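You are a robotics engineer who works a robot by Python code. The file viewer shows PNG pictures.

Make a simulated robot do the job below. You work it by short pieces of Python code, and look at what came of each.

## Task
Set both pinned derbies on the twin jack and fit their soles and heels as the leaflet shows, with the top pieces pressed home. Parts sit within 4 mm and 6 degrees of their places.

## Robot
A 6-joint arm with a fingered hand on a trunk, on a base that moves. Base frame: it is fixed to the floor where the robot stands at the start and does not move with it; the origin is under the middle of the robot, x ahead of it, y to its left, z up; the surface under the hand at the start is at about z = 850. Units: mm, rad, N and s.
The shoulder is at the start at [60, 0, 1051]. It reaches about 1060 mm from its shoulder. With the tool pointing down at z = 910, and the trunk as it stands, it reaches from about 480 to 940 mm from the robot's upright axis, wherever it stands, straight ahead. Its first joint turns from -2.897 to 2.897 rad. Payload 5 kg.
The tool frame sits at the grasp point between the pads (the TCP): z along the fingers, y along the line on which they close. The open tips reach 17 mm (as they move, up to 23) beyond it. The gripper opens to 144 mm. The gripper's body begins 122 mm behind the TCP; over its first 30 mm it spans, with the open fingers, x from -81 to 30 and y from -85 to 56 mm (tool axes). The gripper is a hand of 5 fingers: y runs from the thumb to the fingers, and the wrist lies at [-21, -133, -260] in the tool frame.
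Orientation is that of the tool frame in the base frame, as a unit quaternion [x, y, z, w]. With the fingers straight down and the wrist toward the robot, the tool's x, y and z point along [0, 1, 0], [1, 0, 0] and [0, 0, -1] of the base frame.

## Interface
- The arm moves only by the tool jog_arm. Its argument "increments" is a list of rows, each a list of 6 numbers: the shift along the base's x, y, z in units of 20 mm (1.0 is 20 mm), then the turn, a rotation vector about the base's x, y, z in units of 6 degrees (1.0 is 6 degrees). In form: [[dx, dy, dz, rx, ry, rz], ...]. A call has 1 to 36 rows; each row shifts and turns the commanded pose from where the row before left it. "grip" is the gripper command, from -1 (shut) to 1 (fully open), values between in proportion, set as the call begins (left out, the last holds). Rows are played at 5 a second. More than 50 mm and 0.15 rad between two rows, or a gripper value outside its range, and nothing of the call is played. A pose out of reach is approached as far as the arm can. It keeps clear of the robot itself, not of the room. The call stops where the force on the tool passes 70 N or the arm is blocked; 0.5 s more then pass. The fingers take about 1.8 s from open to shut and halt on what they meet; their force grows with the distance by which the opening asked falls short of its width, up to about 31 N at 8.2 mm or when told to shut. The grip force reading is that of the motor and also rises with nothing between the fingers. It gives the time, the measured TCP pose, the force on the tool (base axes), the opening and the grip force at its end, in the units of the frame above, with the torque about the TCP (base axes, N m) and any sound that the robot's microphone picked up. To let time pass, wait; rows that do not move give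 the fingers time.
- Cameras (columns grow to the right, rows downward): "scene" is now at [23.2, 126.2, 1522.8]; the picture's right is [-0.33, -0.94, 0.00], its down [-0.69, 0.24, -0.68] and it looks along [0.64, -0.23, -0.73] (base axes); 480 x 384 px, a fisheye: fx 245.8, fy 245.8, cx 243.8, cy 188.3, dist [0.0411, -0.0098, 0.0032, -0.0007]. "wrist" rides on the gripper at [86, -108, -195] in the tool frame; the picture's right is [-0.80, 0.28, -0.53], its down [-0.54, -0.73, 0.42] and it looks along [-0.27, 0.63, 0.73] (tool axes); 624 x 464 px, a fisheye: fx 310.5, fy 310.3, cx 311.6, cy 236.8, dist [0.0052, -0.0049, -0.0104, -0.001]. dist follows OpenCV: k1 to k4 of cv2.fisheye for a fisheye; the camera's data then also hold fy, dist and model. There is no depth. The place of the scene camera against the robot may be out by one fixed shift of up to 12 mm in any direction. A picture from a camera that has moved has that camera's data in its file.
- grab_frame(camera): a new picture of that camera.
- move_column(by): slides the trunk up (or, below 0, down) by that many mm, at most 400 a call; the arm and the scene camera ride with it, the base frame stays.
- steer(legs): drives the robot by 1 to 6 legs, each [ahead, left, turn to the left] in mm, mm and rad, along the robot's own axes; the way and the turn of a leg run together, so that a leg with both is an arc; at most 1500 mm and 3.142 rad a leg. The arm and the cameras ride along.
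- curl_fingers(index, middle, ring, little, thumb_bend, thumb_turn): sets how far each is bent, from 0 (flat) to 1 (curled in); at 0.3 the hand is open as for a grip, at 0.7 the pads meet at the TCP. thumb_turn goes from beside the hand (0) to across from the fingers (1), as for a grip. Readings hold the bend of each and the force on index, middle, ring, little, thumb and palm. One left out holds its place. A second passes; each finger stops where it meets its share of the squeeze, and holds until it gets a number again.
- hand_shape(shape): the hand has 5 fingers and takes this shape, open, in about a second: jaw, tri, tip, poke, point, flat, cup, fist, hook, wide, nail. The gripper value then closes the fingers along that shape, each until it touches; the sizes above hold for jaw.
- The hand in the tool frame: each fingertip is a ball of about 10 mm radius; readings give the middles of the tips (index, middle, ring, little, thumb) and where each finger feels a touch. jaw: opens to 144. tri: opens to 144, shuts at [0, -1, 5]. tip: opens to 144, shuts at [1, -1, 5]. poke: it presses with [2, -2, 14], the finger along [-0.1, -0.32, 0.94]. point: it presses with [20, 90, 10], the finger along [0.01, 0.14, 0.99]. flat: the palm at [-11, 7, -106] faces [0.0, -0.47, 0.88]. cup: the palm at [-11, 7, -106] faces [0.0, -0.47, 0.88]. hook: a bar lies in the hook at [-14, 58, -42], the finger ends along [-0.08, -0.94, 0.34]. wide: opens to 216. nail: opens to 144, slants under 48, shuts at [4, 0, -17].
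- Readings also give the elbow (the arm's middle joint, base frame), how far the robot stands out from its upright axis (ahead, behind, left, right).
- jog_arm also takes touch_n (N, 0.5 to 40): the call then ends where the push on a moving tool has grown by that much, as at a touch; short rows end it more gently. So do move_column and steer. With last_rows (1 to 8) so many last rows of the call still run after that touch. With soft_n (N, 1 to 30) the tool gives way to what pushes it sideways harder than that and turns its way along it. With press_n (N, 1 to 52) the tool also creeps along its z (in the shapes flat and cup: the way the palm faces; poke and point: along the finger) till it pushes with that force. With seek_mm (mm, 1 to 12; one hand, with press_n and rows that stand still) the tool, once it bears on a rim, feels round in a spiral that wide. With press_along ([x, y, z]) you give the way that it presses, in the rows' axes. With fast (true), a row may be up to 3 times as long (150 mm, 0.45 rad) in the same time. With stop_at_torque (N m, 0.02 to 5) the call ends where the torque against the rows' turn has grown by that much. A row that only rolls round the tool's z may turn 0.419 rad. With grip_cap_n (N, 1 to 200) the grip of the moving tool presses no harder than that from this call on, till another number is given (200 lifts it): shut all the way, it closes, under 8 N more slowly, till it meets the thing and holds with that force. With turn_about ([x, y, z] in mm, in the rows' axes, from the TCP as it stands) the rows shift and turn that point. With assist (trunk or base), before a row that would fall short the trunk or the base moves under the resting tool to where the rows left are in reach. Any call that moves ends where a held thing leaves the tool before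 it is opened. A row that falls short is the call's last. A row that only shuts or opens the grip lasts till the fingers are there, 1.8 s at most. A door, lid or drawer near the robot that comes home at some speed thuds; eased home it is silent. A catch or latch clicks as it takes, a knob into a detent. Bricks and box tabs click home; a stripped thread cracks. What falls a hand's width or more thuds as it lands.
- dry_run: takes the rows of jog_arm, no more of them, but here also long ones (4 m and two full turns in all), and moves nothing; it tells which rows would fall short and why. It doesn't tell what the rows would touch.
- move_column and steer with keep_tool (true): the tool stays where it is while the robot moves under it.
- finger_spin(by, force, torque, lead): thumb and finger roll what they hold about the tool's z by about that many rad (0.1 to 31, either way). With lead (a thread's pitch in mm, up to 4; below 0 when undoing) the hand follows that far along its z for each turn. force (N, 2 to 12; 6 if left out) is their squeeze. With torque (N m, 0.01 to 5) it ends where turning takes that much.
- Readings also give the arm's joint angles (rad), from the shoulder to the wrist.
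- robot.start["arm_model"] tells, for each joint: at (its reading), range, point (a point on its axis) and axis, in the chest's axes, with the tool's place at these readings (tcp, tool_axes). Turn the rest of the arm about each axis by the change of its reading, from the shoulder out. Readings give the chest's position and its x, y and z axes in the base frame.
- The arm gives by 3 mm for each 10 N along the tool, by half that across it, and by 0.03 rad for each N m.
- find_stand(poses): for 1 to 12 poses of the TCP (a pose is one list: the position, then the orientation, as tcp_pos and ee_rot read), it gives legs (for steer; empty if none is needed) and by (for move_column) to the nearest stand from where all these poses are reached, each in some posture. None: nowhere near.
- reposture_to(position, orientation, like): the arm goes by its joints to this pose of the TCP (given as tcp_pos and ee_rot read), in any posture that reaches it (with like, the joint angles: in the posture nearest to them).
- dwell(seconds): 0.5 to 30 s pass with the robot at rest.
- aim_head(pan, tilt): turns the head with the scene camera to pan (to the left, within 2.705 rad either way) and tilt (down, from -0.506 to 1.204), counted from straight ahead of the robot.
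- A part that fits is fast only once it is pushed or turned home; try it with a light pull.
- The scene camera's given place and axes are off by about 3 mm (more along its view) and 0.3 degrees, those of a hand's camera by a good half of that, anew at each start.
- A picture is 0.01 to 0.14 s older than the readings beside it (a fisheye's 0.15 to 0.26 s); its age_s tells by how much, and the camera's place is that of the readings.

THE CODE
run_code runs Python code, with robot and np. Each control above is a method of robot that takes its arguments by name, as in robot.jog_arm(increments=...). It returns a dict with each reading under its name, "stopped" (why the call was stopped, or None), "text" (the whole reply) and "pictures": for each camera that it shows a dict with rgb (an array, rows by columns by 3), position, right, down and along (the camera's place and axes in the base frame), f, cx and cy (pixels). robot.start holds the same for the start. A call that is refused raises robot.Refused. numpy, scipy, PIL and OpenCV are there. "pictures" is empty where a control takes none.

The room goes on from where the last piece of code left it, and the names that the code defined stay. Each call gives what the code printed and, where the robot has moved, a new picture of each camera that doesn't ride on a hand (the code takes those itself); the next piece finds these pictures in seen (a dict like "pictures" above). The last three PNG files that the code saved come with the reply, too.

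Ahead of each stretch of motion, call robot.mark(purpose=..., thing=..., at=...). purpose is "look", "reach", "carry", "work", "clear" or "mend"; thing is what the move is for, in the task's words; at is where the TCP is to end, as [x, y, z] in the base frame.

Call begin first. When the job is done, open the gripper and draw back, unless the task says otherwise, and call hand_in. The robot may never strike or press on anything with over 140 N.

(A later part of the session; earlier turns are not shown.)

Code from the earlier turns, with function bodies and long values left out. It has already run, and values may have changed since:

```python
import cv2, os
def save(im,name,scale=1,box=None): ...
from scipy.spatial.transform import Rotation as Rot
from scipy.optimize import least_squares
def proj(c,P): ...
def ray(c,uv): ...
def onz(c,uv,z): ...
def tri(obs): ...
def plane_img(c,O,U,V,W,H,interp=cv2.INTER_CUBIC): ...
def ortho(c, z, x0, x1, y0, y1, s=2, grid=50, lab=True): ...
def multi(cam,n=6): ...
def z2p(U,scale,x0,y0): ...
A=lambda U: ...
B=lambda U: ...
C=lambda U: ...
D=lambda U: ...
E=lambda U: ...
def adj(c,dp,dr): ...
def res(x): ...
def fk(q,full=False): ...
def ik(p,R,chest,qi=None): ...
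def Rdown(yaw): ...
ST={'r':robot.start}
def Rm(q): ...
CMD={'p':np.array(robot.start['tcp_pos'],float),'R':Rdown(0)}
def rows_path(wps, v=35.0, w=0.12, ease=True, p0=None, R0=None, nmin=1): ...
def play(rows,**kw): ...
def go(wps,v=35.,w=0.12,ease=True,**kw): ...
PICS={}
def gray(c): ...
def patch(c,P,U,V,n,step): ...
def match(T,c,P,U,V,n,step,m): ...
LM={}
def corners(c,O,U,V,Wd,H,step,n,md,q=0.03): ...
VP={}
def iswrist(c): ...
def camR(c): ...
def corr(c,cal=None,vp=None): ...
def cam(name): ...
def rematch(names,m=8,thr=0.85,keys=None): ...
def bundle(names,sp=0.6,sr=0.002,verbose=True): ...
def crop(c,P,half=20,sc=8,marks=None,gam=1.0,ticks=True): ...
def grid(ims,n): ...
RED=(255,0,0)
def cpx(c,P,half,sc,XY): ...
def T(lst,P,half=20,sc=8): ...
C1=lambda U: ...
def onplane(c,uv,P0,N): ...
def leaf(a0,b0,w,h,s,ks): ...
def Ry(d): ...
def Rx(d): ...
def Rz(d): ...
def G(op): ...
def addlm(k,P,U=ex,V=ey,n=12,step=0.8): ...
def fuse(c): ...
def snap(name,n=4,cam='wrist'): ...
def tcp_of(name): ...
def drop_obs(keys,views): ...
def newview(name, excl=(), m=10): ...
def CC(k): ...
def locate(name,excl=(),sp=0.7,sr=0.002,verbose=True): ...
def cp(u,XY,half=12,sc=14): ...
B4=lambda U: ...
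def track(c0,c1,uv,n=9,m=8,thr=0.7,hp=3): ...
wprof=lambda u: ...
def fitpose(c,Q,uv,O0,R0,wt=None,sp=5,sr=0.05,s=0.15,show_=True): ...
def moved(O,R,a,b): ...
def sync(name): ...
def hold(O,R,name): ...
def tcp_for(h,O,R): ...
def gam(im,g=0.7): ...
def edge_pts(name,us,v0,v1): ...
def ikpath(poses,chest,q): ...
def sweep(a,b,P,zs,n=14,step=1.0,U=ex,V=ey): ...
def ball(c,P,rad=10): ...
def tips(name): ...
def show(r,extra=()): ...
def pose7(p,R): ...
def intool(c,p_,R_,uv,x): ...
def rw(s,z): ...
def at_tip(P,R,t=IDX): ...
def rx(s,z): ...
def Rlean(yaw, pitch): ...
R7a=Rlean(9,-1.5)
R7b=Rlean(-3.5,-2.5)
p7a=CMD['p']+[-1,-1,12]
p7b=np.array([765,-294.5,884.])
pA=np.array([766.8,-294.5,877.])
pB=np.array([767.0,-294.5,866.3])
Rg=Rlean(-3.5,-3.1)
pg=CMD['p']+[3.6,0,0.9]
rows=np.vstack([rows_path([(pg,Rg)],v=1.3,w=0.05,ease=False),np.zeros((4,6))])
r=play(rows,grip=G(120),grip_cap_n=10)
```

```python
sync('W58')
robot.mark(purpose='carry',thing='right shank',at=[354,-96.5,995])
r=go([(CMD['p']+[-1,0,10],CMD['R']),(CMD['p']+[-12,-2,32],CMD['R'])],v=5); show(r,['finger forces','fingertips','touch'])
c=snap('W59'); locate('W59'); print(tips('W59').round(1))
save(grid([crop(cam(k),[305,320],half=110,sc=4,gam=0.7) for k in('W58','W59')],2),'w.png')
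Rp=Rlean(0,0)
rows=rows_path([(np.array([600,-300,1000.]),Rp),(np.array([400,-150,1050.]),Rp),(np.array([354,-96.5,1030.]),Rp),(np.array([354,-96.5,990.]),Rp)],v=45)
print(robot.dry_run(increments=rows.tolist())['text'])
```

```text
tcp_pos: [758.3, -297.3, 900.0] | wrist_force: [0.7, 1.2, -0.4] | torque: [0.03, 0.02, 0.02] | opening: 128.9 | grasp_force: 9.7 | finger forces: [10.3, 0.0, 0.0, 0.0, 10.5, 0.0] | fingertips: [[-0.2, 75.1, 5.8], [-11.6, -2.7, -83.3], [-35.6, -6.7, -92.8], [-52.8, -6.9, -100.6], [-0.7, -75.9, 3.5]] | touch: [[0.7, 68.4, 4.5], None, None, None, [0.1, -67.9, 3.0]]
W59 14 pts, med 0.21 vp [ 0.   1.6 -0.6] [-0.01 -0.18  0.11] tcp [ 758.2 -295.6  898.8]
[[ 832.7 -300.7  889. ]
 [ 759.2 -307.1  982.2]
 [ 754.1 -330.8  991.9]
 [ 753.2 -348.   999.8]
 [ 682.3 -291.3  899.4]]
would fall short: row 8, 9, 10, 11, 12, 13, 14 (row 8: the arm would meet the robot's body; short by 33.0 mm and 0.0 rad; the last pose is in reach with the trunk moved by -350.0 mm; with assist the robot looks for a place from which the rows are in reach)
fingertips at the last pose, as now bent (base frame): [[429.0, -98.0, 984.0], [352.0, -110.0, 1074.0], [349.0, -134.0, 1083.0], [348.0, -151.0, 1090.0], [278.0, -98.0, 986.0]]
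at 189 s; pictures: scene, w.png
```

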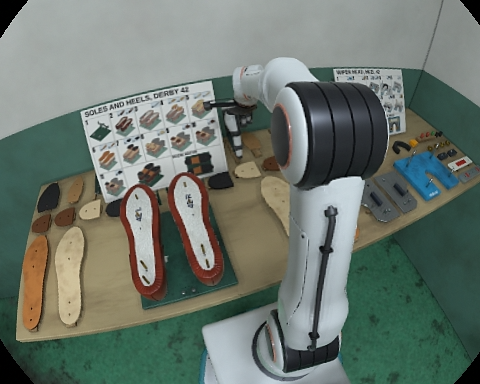

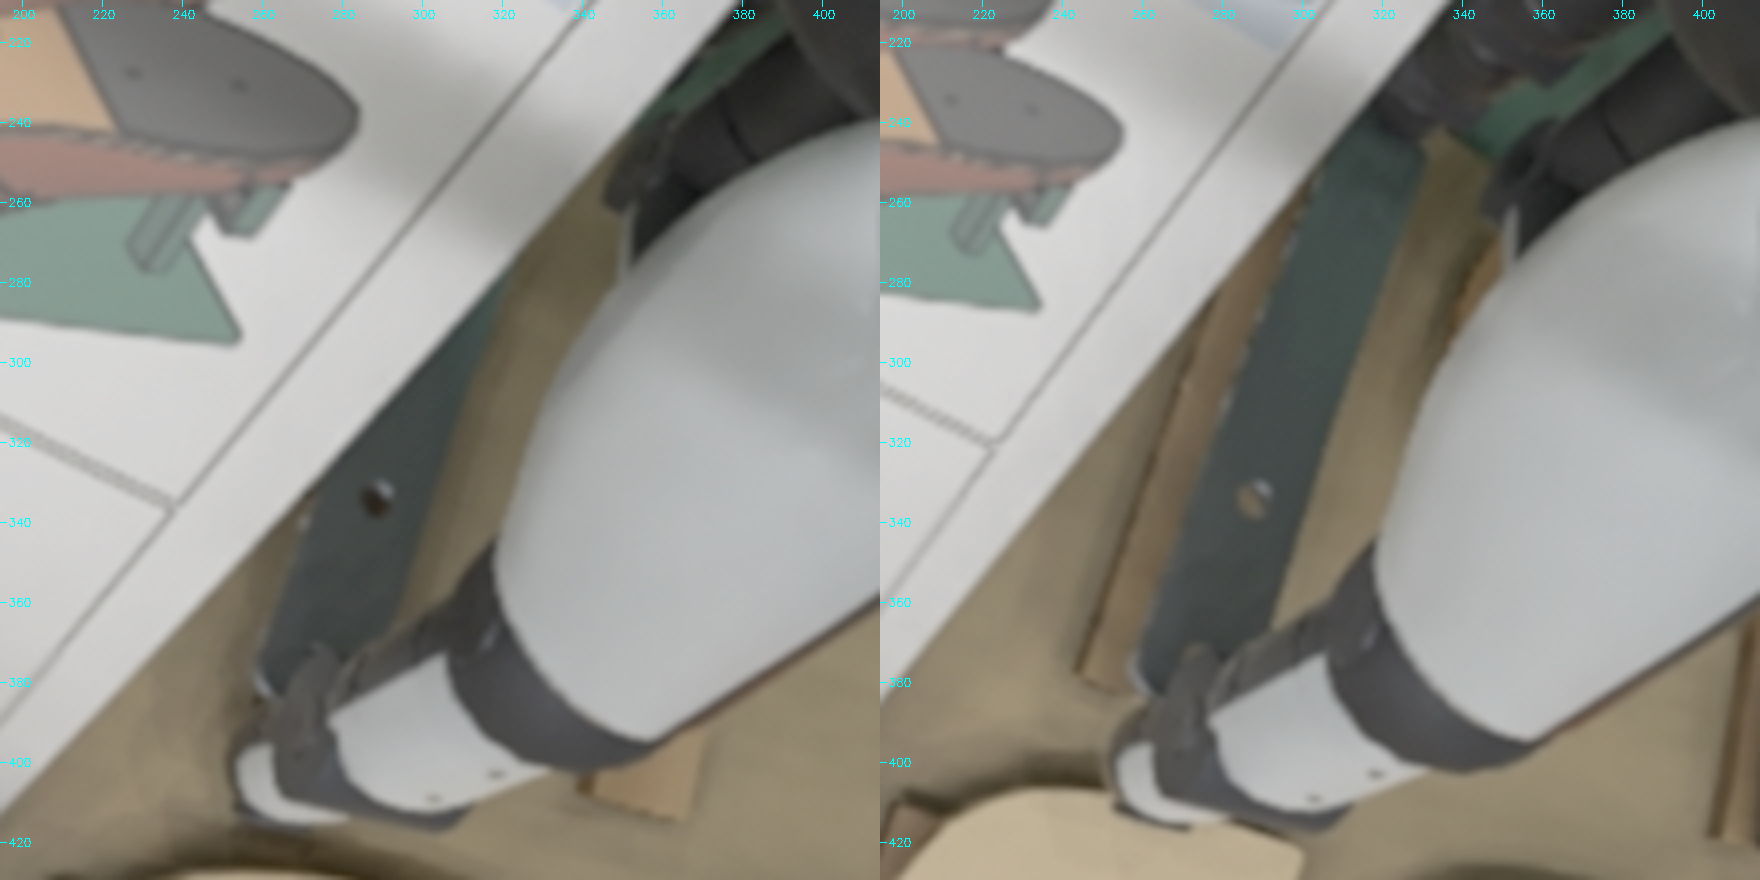

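```python
def basepos():
    return np.array(ST['r']['chest position'],float)
def dry(wps,base=None,v=120,w=0.4,txt=False):
    b=basepos(); d=np.zeros(3) if base is None else b-np.array(base,float)
    w2=[(np.array(a,float)+d,R_) for a,R_ in wps]
    rows=[];p0=CMD['p'];R0=CMD['R']
    for a,R_ in w2:
        rows.append(np.r_[(a-p0)/20,Rot.from_matrix(R_@R0.T).as_rotvec()/np.radians(6)]); p0,R0=a,R_
    t=robot.dry_run(increments=np.array(rows).tolist())['text'].split('\n')[0]
    return t if txt else t[:150]
print(ST['r'].keys())
for bx,by in [(0,-216),(0,-100),(0,0),(0,100),(-40,-100),(-40,0),(-40,100),(-80,0),(-120,0)]:
    print(bx,by,dry([([600,-150,1050.],Rp),([354,-96.5,1035.],Rp),([354,-96.5,990.],Rp),([354,23,1035.],Rp),([354,23,990.],Rp),([600,250,1050.],Rp),([777,208,868],Rx(-22)@Rp)],base=(bx,by,951.7)))
```

```text
dict_keys(['stopped', 'text', 'clock', 'tcp_pos', 'ee_rot', 'wrist_force', 'torque', 'opening', 'grasp_force', 'shape', 'bend', 'finger forces', 'fingertips', 'touch', 'joint angles', 'elbow', "joints allow a turn about the tool's z of", 'trunk travel left (down, up)', 'robot x, y, heading', 'stands out', 'chest position', 'chest axes', 'head pan, tilt', 'pictures'])
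0 -216 would fall short: row 2, 3, 4, 5, 7 (row 2: the arm would meet the robot's body; short by 92.0 mm and 0.0 rad; the last pose is in reach with the trun
0 -100 would fall short: row 2, 3, 4, 5, 6 (row 2: the arm would meet the robot's body; short by 105.0 mm and 0.0 rad; another posture of the arm reaches the
0 0 would fall short: row 2, 3, 4, 5, 6, 7 (row 2: the arm would meet the robot's body; short by 88.0 mm and 0.0 rad; another posture of the arm reaches t
0 100 would fall short: row 2, 3, 4, 5, 6, 7 (row 2: the arm would meet the robot's body; short by 36.0 mm and 0.0 rad; another posture of the arm reaches t
-40 -100 would fall short: row 2, 3, 4, 5, 6 (row 2: the arm would meet the robot's body; short by 67.0 mm and 0.0 rad; another posture of the arm reaches the 
-40 0 would fall short: row 2, 3, 4, 5, 6 (row 2: the arm would meet the robot's body; short by 24.0 mm and 0.0 rad; another posture of the arm reaches the 
-40 100 would fall short: row 2, 3, 4, 5, 6, 7 (row 2: the arm would meet the robot's body; short by 4.0 mm and 0.0 rad; another posture of the arm reaches th
-80 0 would fall short: row 4, 5, 6 (row 4: the arm would meet the robot's body; short by 105.0 mm and 0.0 rad; another posture of the arm reaches the last 
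-120 0 would fall short: row 7 (row 7: the arm is stretched; short by 19.0 mm and 0.035 rad; the last pose is in reach with the trunk moved by 50.0 mm; with
at 189 s; pictures: scene
```

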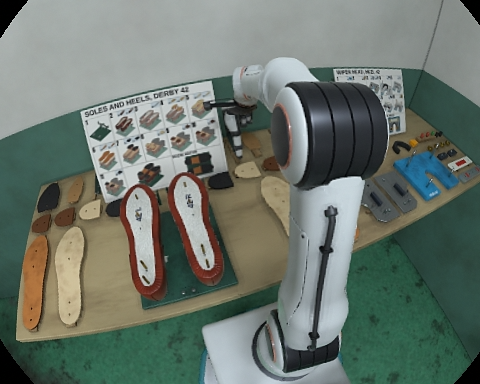

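```python
import re
def ok(wps,base):
    t=dry(wps,base,txt=True)
    m=re.search(r'row ([\d, ]+) \(row \d+: ([^;]+); short by ([\d.]+)',t)
    return 'ok' if m is None else f'{m.group(1)}:{m.group(2)[8:22]}:{m.group(3)}'
for tz in (951.7,1000,850):
  for bx,by in [(-60,100),(-80,100),(-100,100),(-60,160),(-80,160),(-100,50),(-20,200),(-50,220)]:
    a=ok([([600,-100,1050.],Rp),([354,-96.5,1030.],Rp),([354,-96.5,990.],Rp)],(bx,by,tz))
    b=ok([([600,23,1050.],Rp),([354,23,1030.],Rp),([354,23,990.],Rp)],(bx,by,tz))
    c_=ok([([600,150,1050.],Rp),([700,250,950.],Rx(-22)@Rp),([785,215,866],Rx(-22)@Rp)],(bx,by,tz))
    print(tz,bx,by,a,'|',b,'|',c_)
```

```text
951.7 -60 100 ok | 2, 3:would meet the:18.0 | ok
951.7 -80 100 ok | ok | ok
951.7 -100 100 ok | ok | ok
951.7 -60 160 ok | 2, 3:would meet the:35.0 | ok
951.7 -80 160 ok | 2, 3:would meet the:15.0 | ok
951.7 -100 50 ok | 3:would meet the:26.0 | ok
951.7 -20 200 ok | 2, 3:would meet the:46.0 | ok
951.7 -50 220 ok | ok | ok
1000 -60 100 ok | 2, 3:would meet the:19.0 | ok
1000 -80 100 ok | ok | ok
1000 -100 100 ok | ok | ok
1000 -60 160 ok | 2, 3:would meet the:34.0 | ok
1000 -80 160 ok | 2, 3:would meet the:14.0 | ok
1000 -100 50 ok | ok | ok
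1000 -20 200 ok | 2, 3:would meet the:42.0 | ok
1000 -50 220 ok | ok | ok
850 -60 100 ok | 3:would meet the:35.0 | ok
850 -80 100 ok | ok | ok
850 -100 100 ok | ok | ok
850 -60 160 ok | 2, 3:would meet the:23.0 | ok
850 -80 160 ok | 2, 3:would meet the:3.0 | ok
850 -100 50 ok | ok | 3:is stretched:41.0
850 -20 200 ok | 2, 3:would meet the:26.0 | ok
850 -50 220 ok | ok | ok
at 189 s; pictures: scene
```

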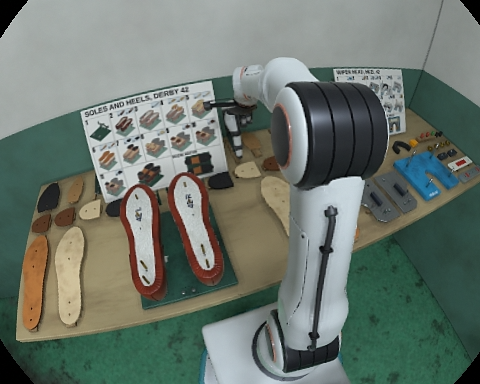

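```python
sync('W59')
Rp=Rlean(0,0)
r=go([(np.array([690,-298,950.]),Rlean(-2,-2)),(np.array([600,-250,1030.]),Rp),(np.array([560,-130,1055.]),Rp)],v=32); show(r,['finger forces','touch'])
b=ST['r']['robot x, y, heading']; print(b)
def steer_to(x,y,hd=0.,keep=True):
    b=ST['r']['robot x, y, heading']; ch=basepos(); d=np.array([x-ch[0],y-ch[1]]); th=b[2]
    leg=[float(d[0]*np.cos(th)+d[1]*np.sin(th)),float(-d[0]*np.sin(th)+d[1]*np.cos(th)),0.0]
    r=robot.steer(legs=[leg],keep_tool=keep); ST['r']=r
    CMD['p']=np.array(r['tcp_pos'],float); CMD['R']=Rm(r['ee_rot']); return r
r=steer_to(-70,230); show(r,['finger forces','touch','robot x, y, heading','chest position','joint angles','clock'])
c=snap('W60'); save(c,'w.png',1.6)
```

```text
tcp_pos: [558.4, -132.0, 1056.1] | wrist_force: [-0.2, 0.2, -0.1] | torque: [0.0, 0.0, -0.02] | opening: 129.9 | grasp_force: 10.1 | finger forces: [10.5, 0.0, 0.1, 0.0, 10.7, 0.0] | touch: [[0.9, 68.1, 4.6], None, None, None, [0.9, -67.1, 4.0]]
[52.3, -214.6, -0.006]
tcp_pos: [563.8, -139.4, 1056.6] | wrist_force: [0.2, -0.1, -0.7] | torque: [-0.01, -0.02, 0.01] | opening: 129.9 | grasp_force: 10.1 | finger forces: [10.5, 0.0, 0.0, 0.1, 10.6, 0.1] | touch: [[0.9, 67.8, 4.6], None, None, None, [1.0, -67.1, 3.8]] | robot x, y, heading: [-71.0, 216.2, -0.006] | chest position: [-67.6, 220.7, 951.6] | joint angles: [0.71, 0.389, 0.0, 1.148, 0.073, 1.328, -1.178] | clock: 202.4
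at 202 s; pictures: scene, w.png
```

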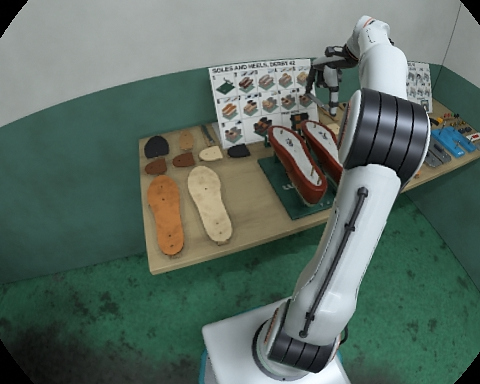

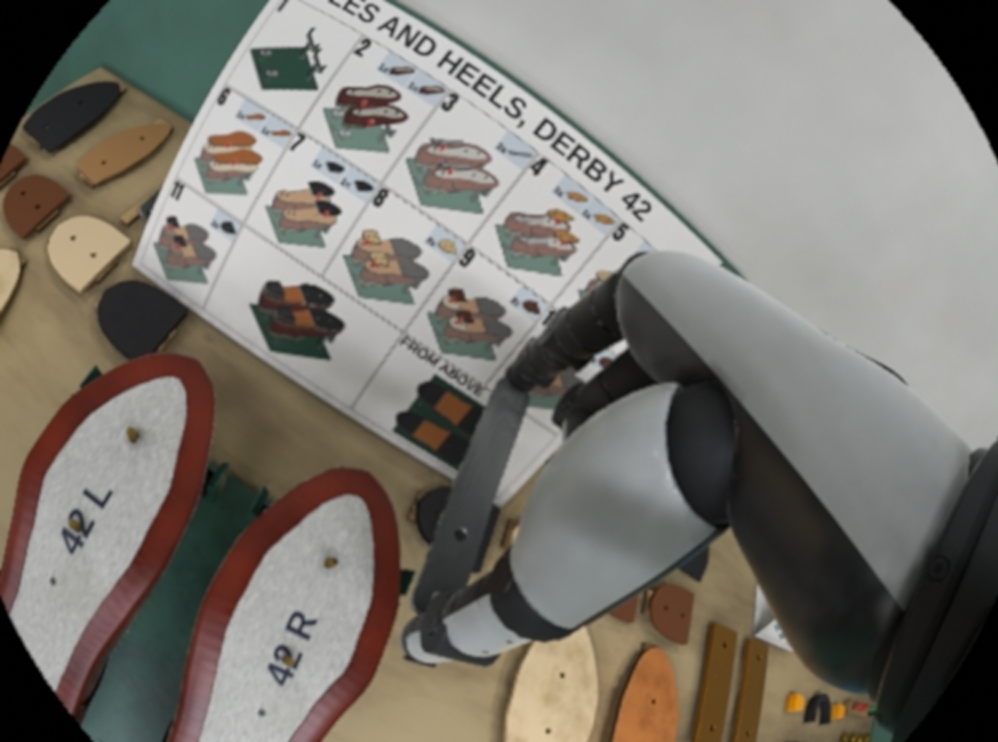

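```python
VP0=np.zeros(6)   # present offset between readings and the landmark frame
def loc(name,drive=False,excl=(),verbose=True,sp=0.8,sr=0.002,keep=True):
    global VP0
    v0=VP0.copy(); VP[name]=v0.copy()
    if drive: sp,sr=8.,0.008
    ks=[]
    for m in ((22,6,3) if drive else (8,3)):
        newview(name,excl,m)
        ks=[k for k,l in LM.items() if name in l['obs'] and len(l['obs'])>=3]
        if len(ks)<3:
            print(name,'few landmarks',ks,'tcp',tcp_of(name)[0].round(1)); return
        P=np.array([LM[k]['P'] for k in ks]); uv=np.array([LM[k]['obs'][name] for k in ks]); sc=np.r_[[sp]*3,[sr]*3]
        def f(x):
            e=(proj(corr(PICS[name],vp=v0+x*sc),P)-uv).ravel()
            return np.r_[np.sign(e)*np.sqrt(2*(np.sqrt(1+(e/0.15)**2)-1)),x]
        s=least_squares(f,np.zeros(6)); VP[name]=v0+s.x*sc
    e=np.linalg.norm(proj(cam(name),P)-uv,axis=1)
    for k,ee in zip(ks,e):
        if ee>0.8: LM[k]['obs'].pop(name)
    if drive: VP0=VP[name].copy(); VP0[3:5]=0
    elif keep: VP0[:3]=0.6*VP0[:3]+0.4*VP[name][:3]; VP0[5]=0.7*VP0[5]+0.3*VP[name][5]
    if verbose:
        p_,R_=tcp_of(name)
        print(name,len(ks),'pts, med',np.median(e).round(2),'vp',VP[name][:3].round(1),np.degrees(VP[name][3:]).round(2),'tcp',p_.round(1),'rpy',Rot.from_matrix(R_@Rdown(0).T).as_euler('xyz',degrees=True).round(2))
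loc('W60',drive=True); sync('W60')
r=go([(np.array([470,-108,1052.]),Rp),(np.array([425,-99,1048.]),Rp)],v=32); show(r,['finger forces','touch'])
c=snap('W61'); loc('W61'); save(c,'w.png',1.8)
```

```text
W60 61 pts, med 0.08 vp [ 0.7  2.1 -0.1] [ 0.22  0.08 -0.06] tcp [ 564.2 -137.2 1055.7] rpy [ 0.02  0.15 -0.13]
tcp_pos: [423.5, -98.9, 1049.1] | wrist_force: [0.0, -0.2, -1.7] | torque: [0.0, 0.0, 0.03] | opening: 128.4 | grasp_force: 9.7 | finger forces: [10.4, 0.0, 0.1, 0.0, 10.7, 0.0] | touch: [[1.5, 68.5, 4.7], None, None, None, [1.6, -67.1, 4.3]]
W61 65 pts, med 0.06 vp [-0.  -0.4 -0.2] [ 0.02 -0.03 -0.05] tcp [ 423.2  -99.2 1048.5] rpy [-0.03  0.02 -0.17]
at 205 s; pictures: scene, w.png
```

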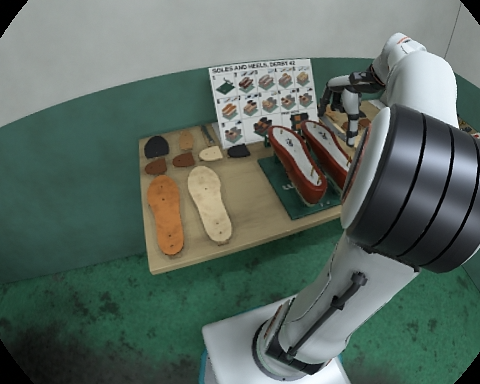

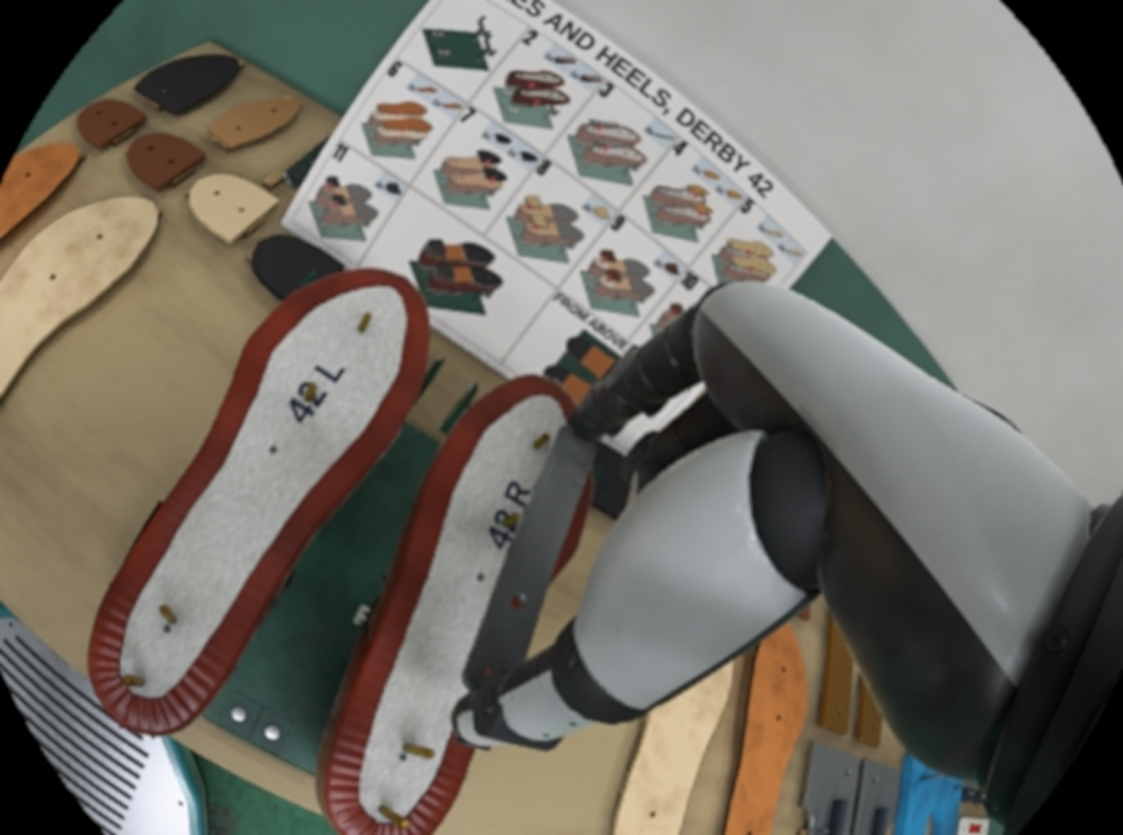

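```python
sync('W61')
Rs_=Rlean(0,3.5)
r=go([(np.array([378,-97,1040.]),Rs_)],v=20); show(r,['finger forces','touch'])
c=snap('W62'); loc('W62'); save(c,'w.png',1.8)
PR3=np.array([329.4,-96.5,1013]); PR4=np.array([296.4,-96.5,1013]); PL3=np.array([329.3,23.3,1013]); PL4=np.array([296.3,23.1,1013])
ims=[]
for k in('W61','W62'):
    for P in (PR3,PR4,PL3,PL4):
        ims.append(crop(cam(k),P-[0,0,15],half=18,sc=12,marks=[([P,P-[0,0,36]],RED)],gam=0.8))
save(grid(ims,4),'o.png')
```

```text
tcp_pos: [379.2, -96.5, 1043.3] | wrist_force: [0.1, -0.3, 0.3] | torque: [-0.01, 0.02, -0.01] | opening: 128.4 | grasp_force: 10.1 | finger forces: [10.3, 0.0, 0.0, 0.0, 10.7, 0.0] | touch: [[0.9, 67.8, 5.8], None, None, None, [0.8, -66.8, 4.3]]
W62 64 pts, med 0.07 vp [ 0.2 -0.3  0.2] [ 0.05 -0.23 -0.09] tcp [ 379.4  -97.  1042.2] rpy [-0.18 -4.03  0.35]
at 206 s; pictures: scene, w.png, o.png
```

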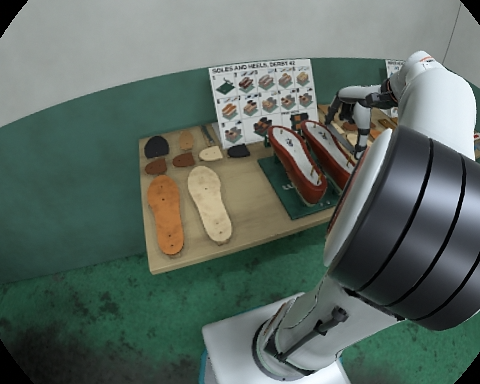

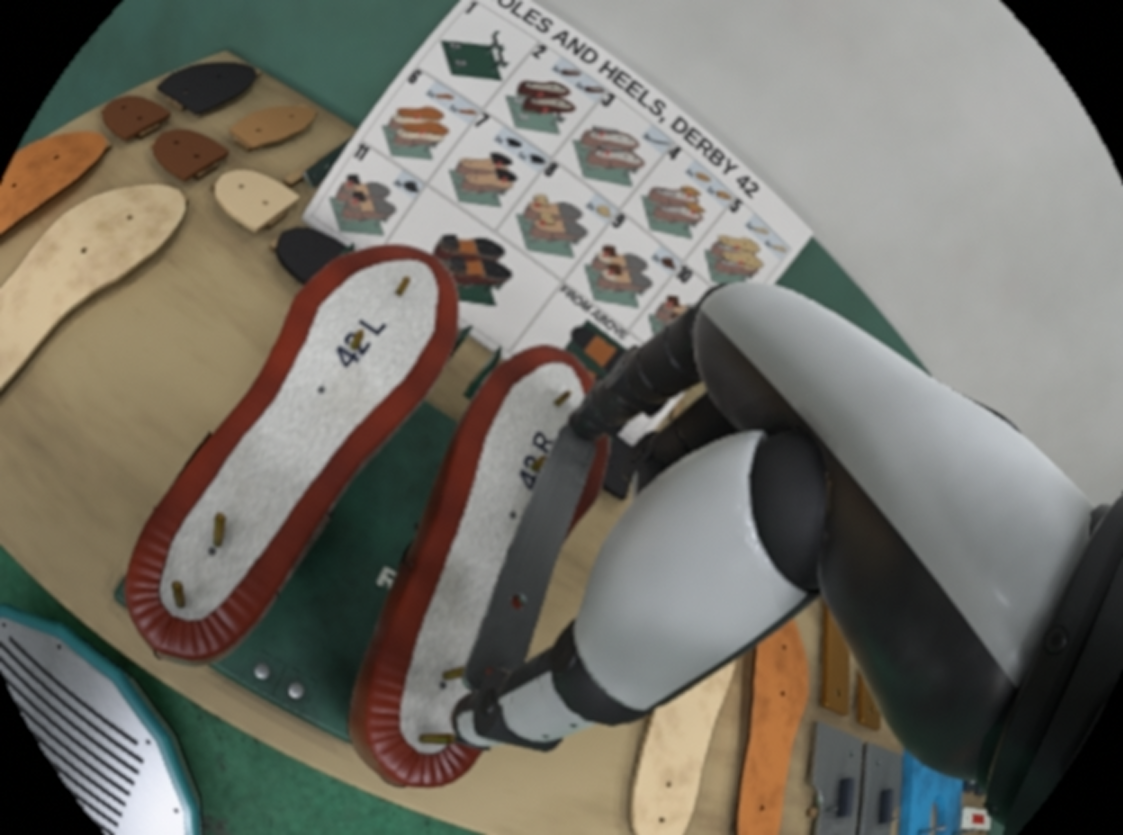

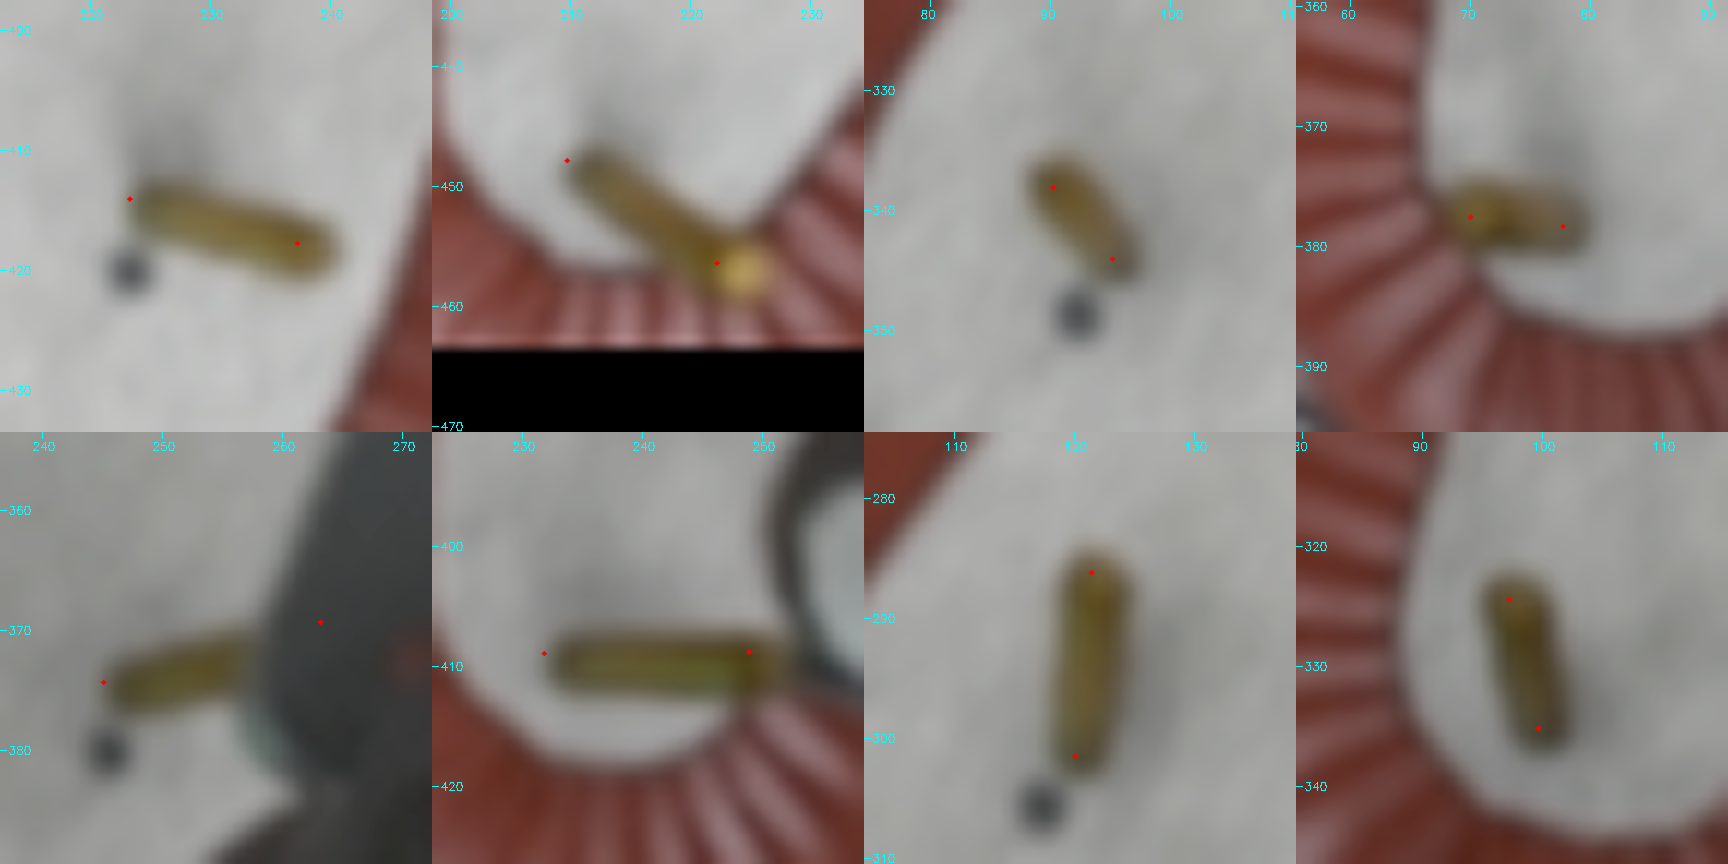

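```python
d15=np.array([0,0,15.])
res={}
for nm,P,a,b in [('R3b',PR3,(155,208),(130,691)),('Rtack',PR3,(129,271),(107,753)),('R4b',PR4,(592,176),(573,665)),('R4t',PR4,(742,272),(765,664)),
               ('L3t',PL3,(1057,182),(1096,580)),('L3b',PL3,(1114,260),(1079,751)),('Ltack',PL3,(1078,315),(1041,807)),('L4t',PL4,(1474,213),(1513,603)),('L4b',PL4,(1565,229),(1542,727))]:
    res[nm]=T([('W61',a),('W62',b)],P-d15,18,12); print(nm,res[nm])
for z in (1011,1013,1015): print('R3t',onz(cam('W61'),cpx(cam('W61'),PR3-d15,18,12,(312,252)),z).round(1))
def toolcam(name):
    c=dict(cam(name)); p_,R_=tcp_of(name)
    c['position']=R_.T@(c['position']-p_); c['right']=R_.T@c['right']; c['down']=R_.T@c['down']; c['along']=R_.T@c['along']; return c
def tortho(name,z,x0,x1,y0,y1,s=6,g=10):
    # view in the tool frame: up=+y(tool), left=+x(tool)
    c=toolcam(name); W=int((x1-x0)*s);H=int((y1-y0)*s)
    im=plane_img(c,[x1,y1,z],[-1/s,0,0],[0,-1/s,0],W,H).copy(); ov=im.copy()
    for y in range(int(np.ceil(y0/g))*g,int(y1)+1,g): i=int(round((y1-y)*s)); cv2.line(ov,(0,i),(W,i),(0,255,255),1)
    for x in range(int(np.ceil(x0/g))*g,int(x1)+1,g): j=int(round((x1-x)*s)); cv2.line(ov,(j,0),(j,H),(0,255,255),1)
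    im=cv2.addWeighted(ov,0.25,im,0.75,0)
    for y in range(int(np.ceil(y0/g))*g,int(y1)+1,g): cv2.putText(im,str(y),(2,int(round((y1-y)*s))-2),0,0.4,(255,255,0),1)
    for x in range(int(np.ceil(x0/g))*g,int(x1)+1,g): cv2.putText(im,str(x),(int(round((x1-x)*s))+2,12),0,0.4,(255,255,0),1)
    return im
save(gam(grid([tortho('W58',6,-25,25,-80,80,7),tortho('W60',6,-25,25,-80,80,7),tortho('W62',6,-25,25,-80,80,7),tortho('W62',3,-25,25,-80,80,7)],4),0.6),'o.png')
```

```text
R3b (array([329.5, -98.3, 977.7]), [array([0.1, 0. ]), array([-0., -0.])])
Rtack (array([324.3, -98.1, 978.2]), [array([0.1, 0. ]), array([-0.1, -0. ])])
R4b (array([296.1, -98. , 979.2]), [array([0.1, 0. ]), array([-0.1, -0. ])])
R4t (array([ 296.3,  -98.5, 1011.6]), [array([-0.3, -0.1]), array([0.3, 0.1])])
L3t (array([ 329.8,   23.4, 1010.7]), [array([0.2, 0.2]), array([-0.2, -0.2])])
L3b (array([329.2,  22.9, 978.9]), [array([-0., -0.]), array([0., 0.])])
Ltack (array([324.6,  23.3, 978.3]), [array([0.1, 0.1]), array([-0.1, -0.1])])
L4t (array([ 296.5,   23.1, 1011.6]), [array([0.1, 0.1]), array([-0.1, -0.1])])
L4b (array([296.3,  22.7, 978.3]), [array([-0., -0.]), array([0., 0.])])
R3t [ 329.3  -98.3 1011. ]
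R3t [ 329.2  -97.6 1013. ]
R3t [ 329.1  -96.9 1015. ]
at 206 s; pictures: o.png
```

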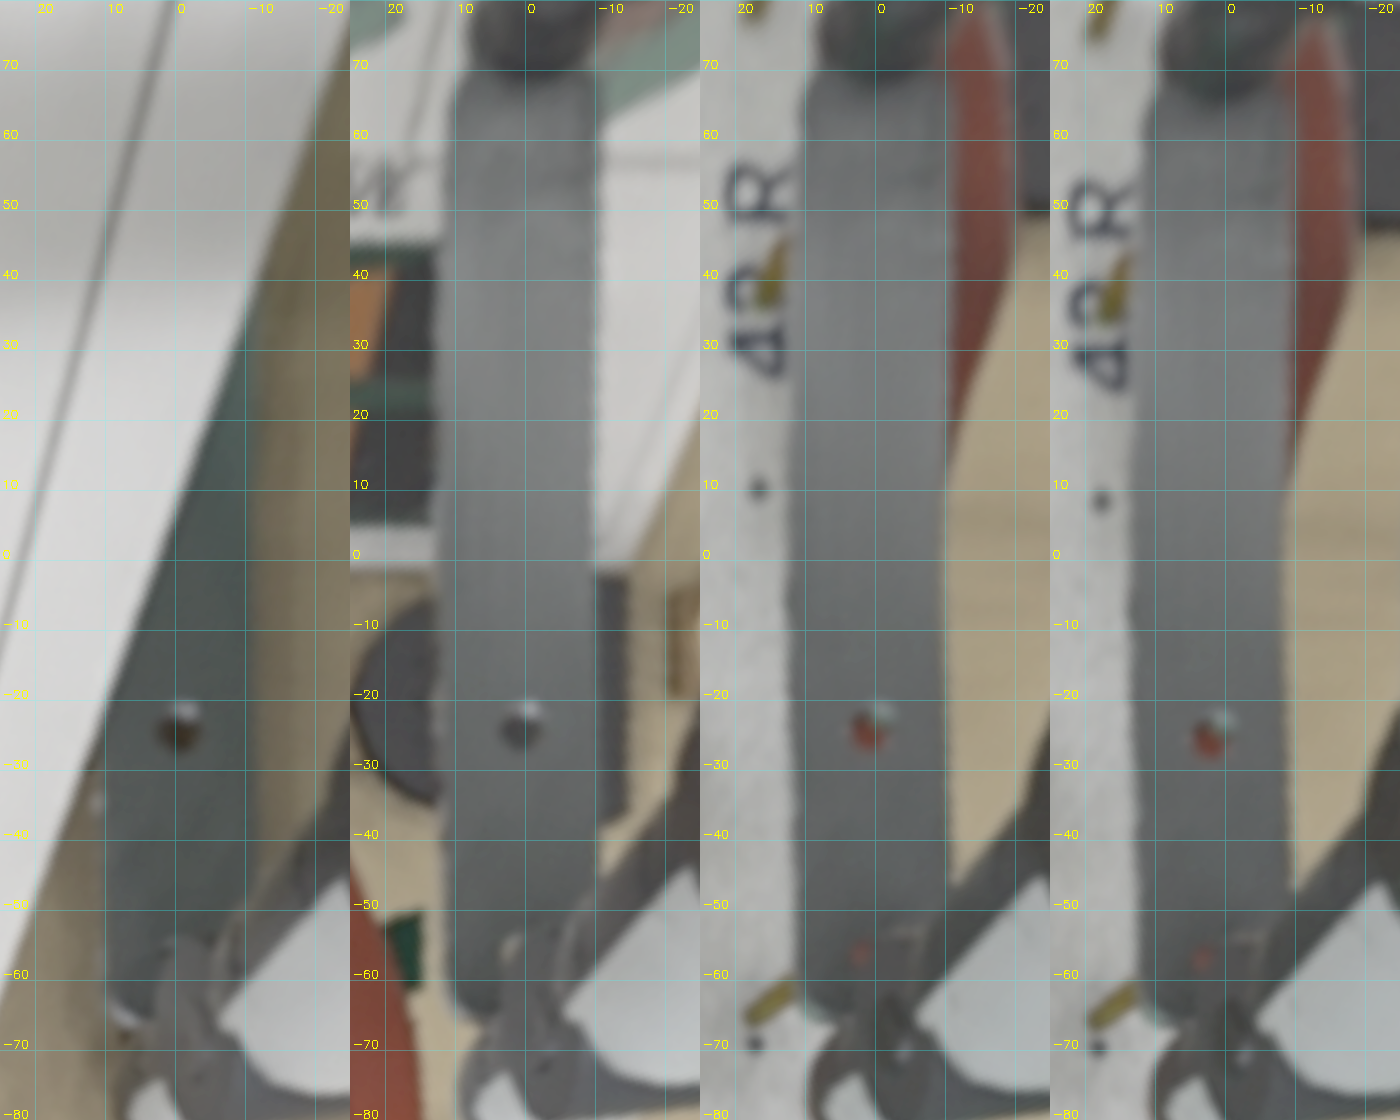

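```python
PR3=np.array([329.4,-98.3,1013.3]); PR4=np.array([296.2,-98.3,1013.3]); PL3=np.array([329.4,23.2,1013.3]); PL4=np.array([296.4,22.9,1013.3])
sync('W62')
H3=np.array([0.4,-23.7,6.]); H4=np.array([0.9,-56.7,3.])
Rs_=Rlean(0.4,3.5)
tg=PR3-Rs_@H3; tg[2]=1028
print(tg, tg+Rs_@H4)
r=go([(tg+[3,0,5],Rs_),(tg,Rs_)],v=8); show(r,['finger forces','touch'])
c=snap('W63'); loc('W63')
p_,R_=tcp_of('W63'); print(p_+R_@H3,p_+R_@H4)
save(crop(cam('W63'),[280,350],half=50,sc=10,marks=[([PR3,PR4],RED),([p_+R_@H3,p_+R_@H4],(0,255,0))],gam=0.6),'w.png')
```

```text
[ 352.69172844  -98.53740017 1028.        ] [ 296.27572255  -98.03124265 1021.54414341]
tcp_pos: [351.7, -99.6, 1027.1] | wrist_force: [0.2, 0.0, -0.6] | torque: [0.03, -0.02, -0.02] | opening: 128.4 | grasp_force: 9.9 | finger forces: [10.3, 0.1, 0.1, 0.1, 10.7, 0.0] | touch: [[0.5, 68.9, 5.3], None, None, None, [1.0, -67.1, 4.0]]
W63 65 pts, med 0.08 vp [0.7 0.6 0.7] [ 0.08 -0.17  0.01] tcp [ 352.1  -98.1 1027.8] rpy [ 0.06 -3.38  0.35]
[ 328.81655796  -97.80553088 1020.42013879] [ 295.69460282  -97.50958344 1021.46823339]
at 207 s; pictures: scene, w.png
```

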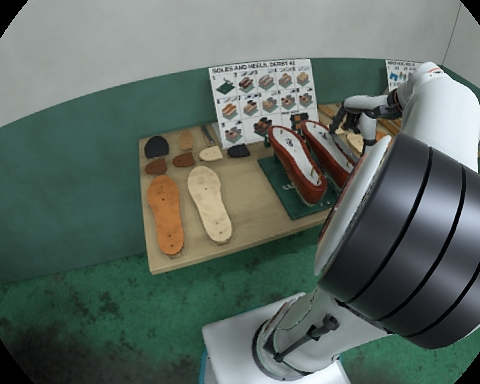

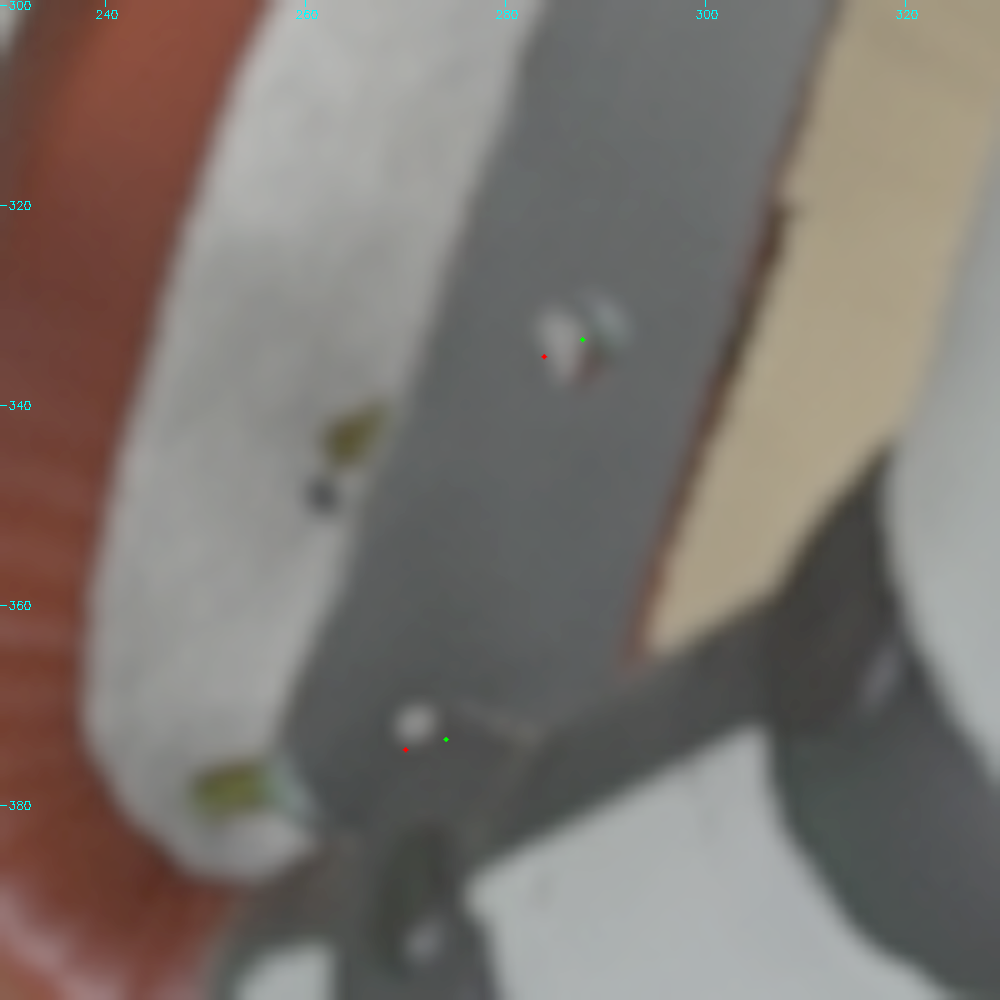

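```python
d=np.array([0.6,-0.6,0])
p0=CMD['p'].copy()
rows=np.vstack([rows_path([(p0+d+[0,0,-2],Rs_),(p0+d+[0,0,-10],Rs_)],v=1.6,ease=False),np.tile([0,0,-3.0/20,0,0,0],(5,1)),[[0,0,-1.5/20,0,0,0]]])
r=play(rows,touch_n=2.0); show(r,['finger forces','touch'])
c=snap('W64'); loc('W64')
p_,R_=tcp_of('W64'); print(p_+R_@H3,p_+R_@H4)
save(crop(cam('W64'),[290,320],half=90,sc=6,marks=[([PR3,PR4],RED),([p_+R_@H3,p_+R_@H4],(0,255,0))],gam=0.6),'w.png')
```

```text
stopped: stopped in row 7: the force on the tool changed by as much as was asked; the commanded pose now lies on the row's line, as far along as the tool got | tcp_pos: [353.8, -98.0, 1018.8] | wrist_force: [1.2, -0.7, -0.6] | torque: [0.03, -0.02, 0.02] | opening: 128.4 | grasp_force: 10.1 | finger forces: [10.7, 0.0, 0.0, 0.1, 10.3, 0.1] | touch: [[1.4, 69.1, 4.8], None, None, None, [-0.1, -66.0, 3.2]]
W64 63 pts, med 0.09 vp [-0.7 -0.3  0.3] [ 0.11 -0.04 -0.03] tcp [ 352.8  -98.8 1018.3] rpy [ 0.1  -3.2   0.38]
[ 329.42227344  -98.56488957 1010.99736645] [ 296.30360653  -98.28942408 1012.14976424]
at 209 s; pictures: scene, w.png
```

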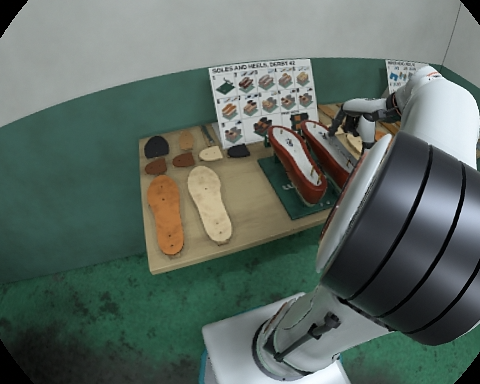

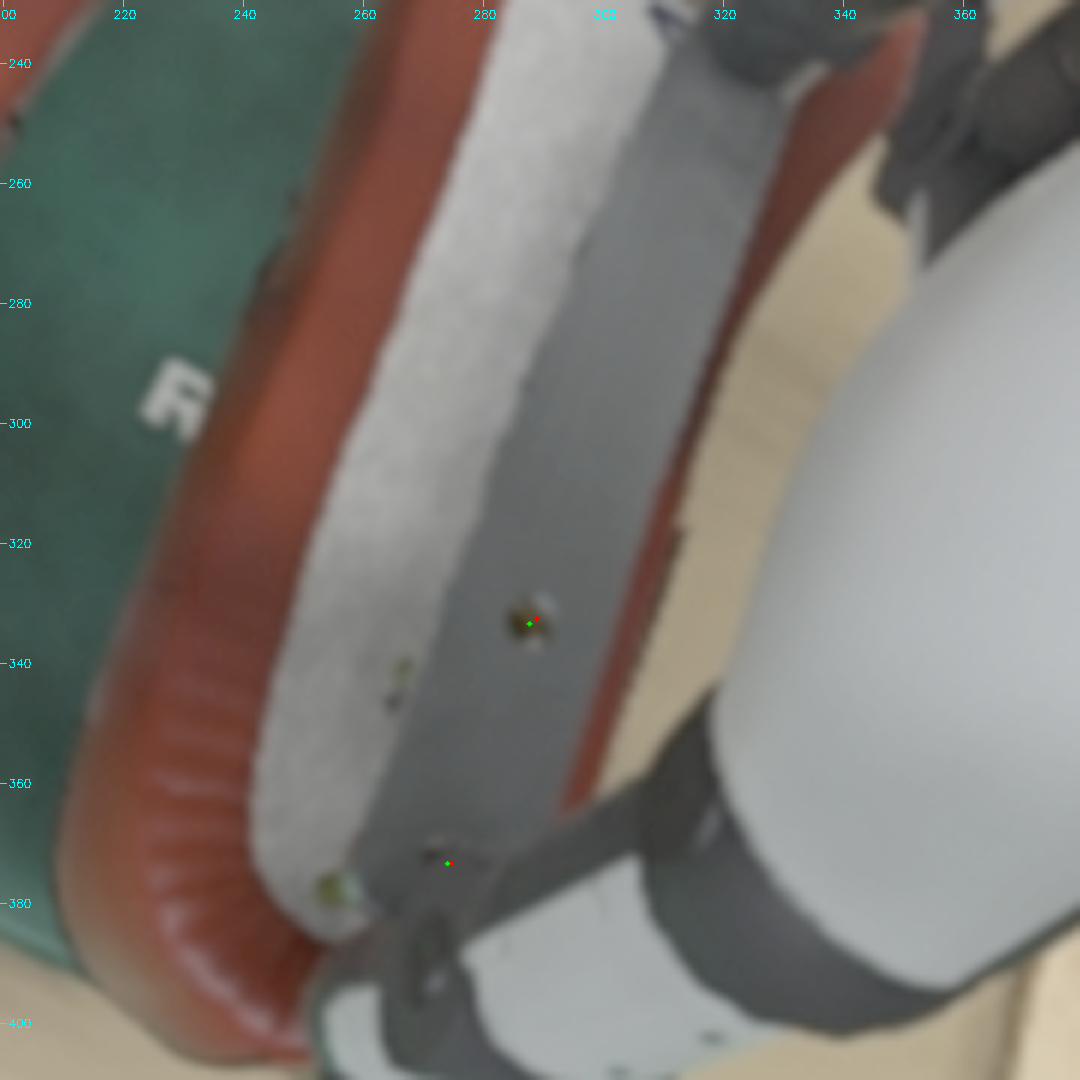

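```python
sync('W64')
p0=CMD['p'].copy()
r=go([(p0+[0.4,0.2,-4],CMD['R']),(np.array([p0[0]+0.4,p0[1]+0.2,1001.5]),CMD['R'])],v=2.5,touch_n=4.0); show(r,['finger forces','touch'])
c=snap('W65'); loc('W65')
p_,R_=tcp_of('W65'); print(p_+R_@H3,p_+R_@H4)
save(crop(cam('W65'),[290,320],half=90,sc=6,marks=[([PR3,PR4],RED),([p_+R_@H3,p_+R_@H4],(0,255,0))],gam=0.6),'w.png')
```

```text
tcp_pos: [353.2, -96.8, 1003.5] | wrist_force: [0.7, 1.0, -0.4] | torque: [0.01, -0.02, 0.03] | opening: 128.4 | grasp_force: 9.7 | finger forces: [10.6, 0.0, 0.1, 0.1, 10.2, 0.0] | touch: [[1.9, 68.8, 5.1], None, None, None, [-0.3, -65.9, 4.3]]
W65 62 pts, med 0.1 vp [ 0.  -0.2 -0.3] [ 0.04 -0.08 -0.05] tcp [ 353.   -98.2 1002.9] rpy [ 0.09 -3.23  0.41]
[329.70151214 -97.95577321 995.60073155] [296.58223995 -97.69520366 996.73911319]
at 211 s; pictures: scene, w.png
```

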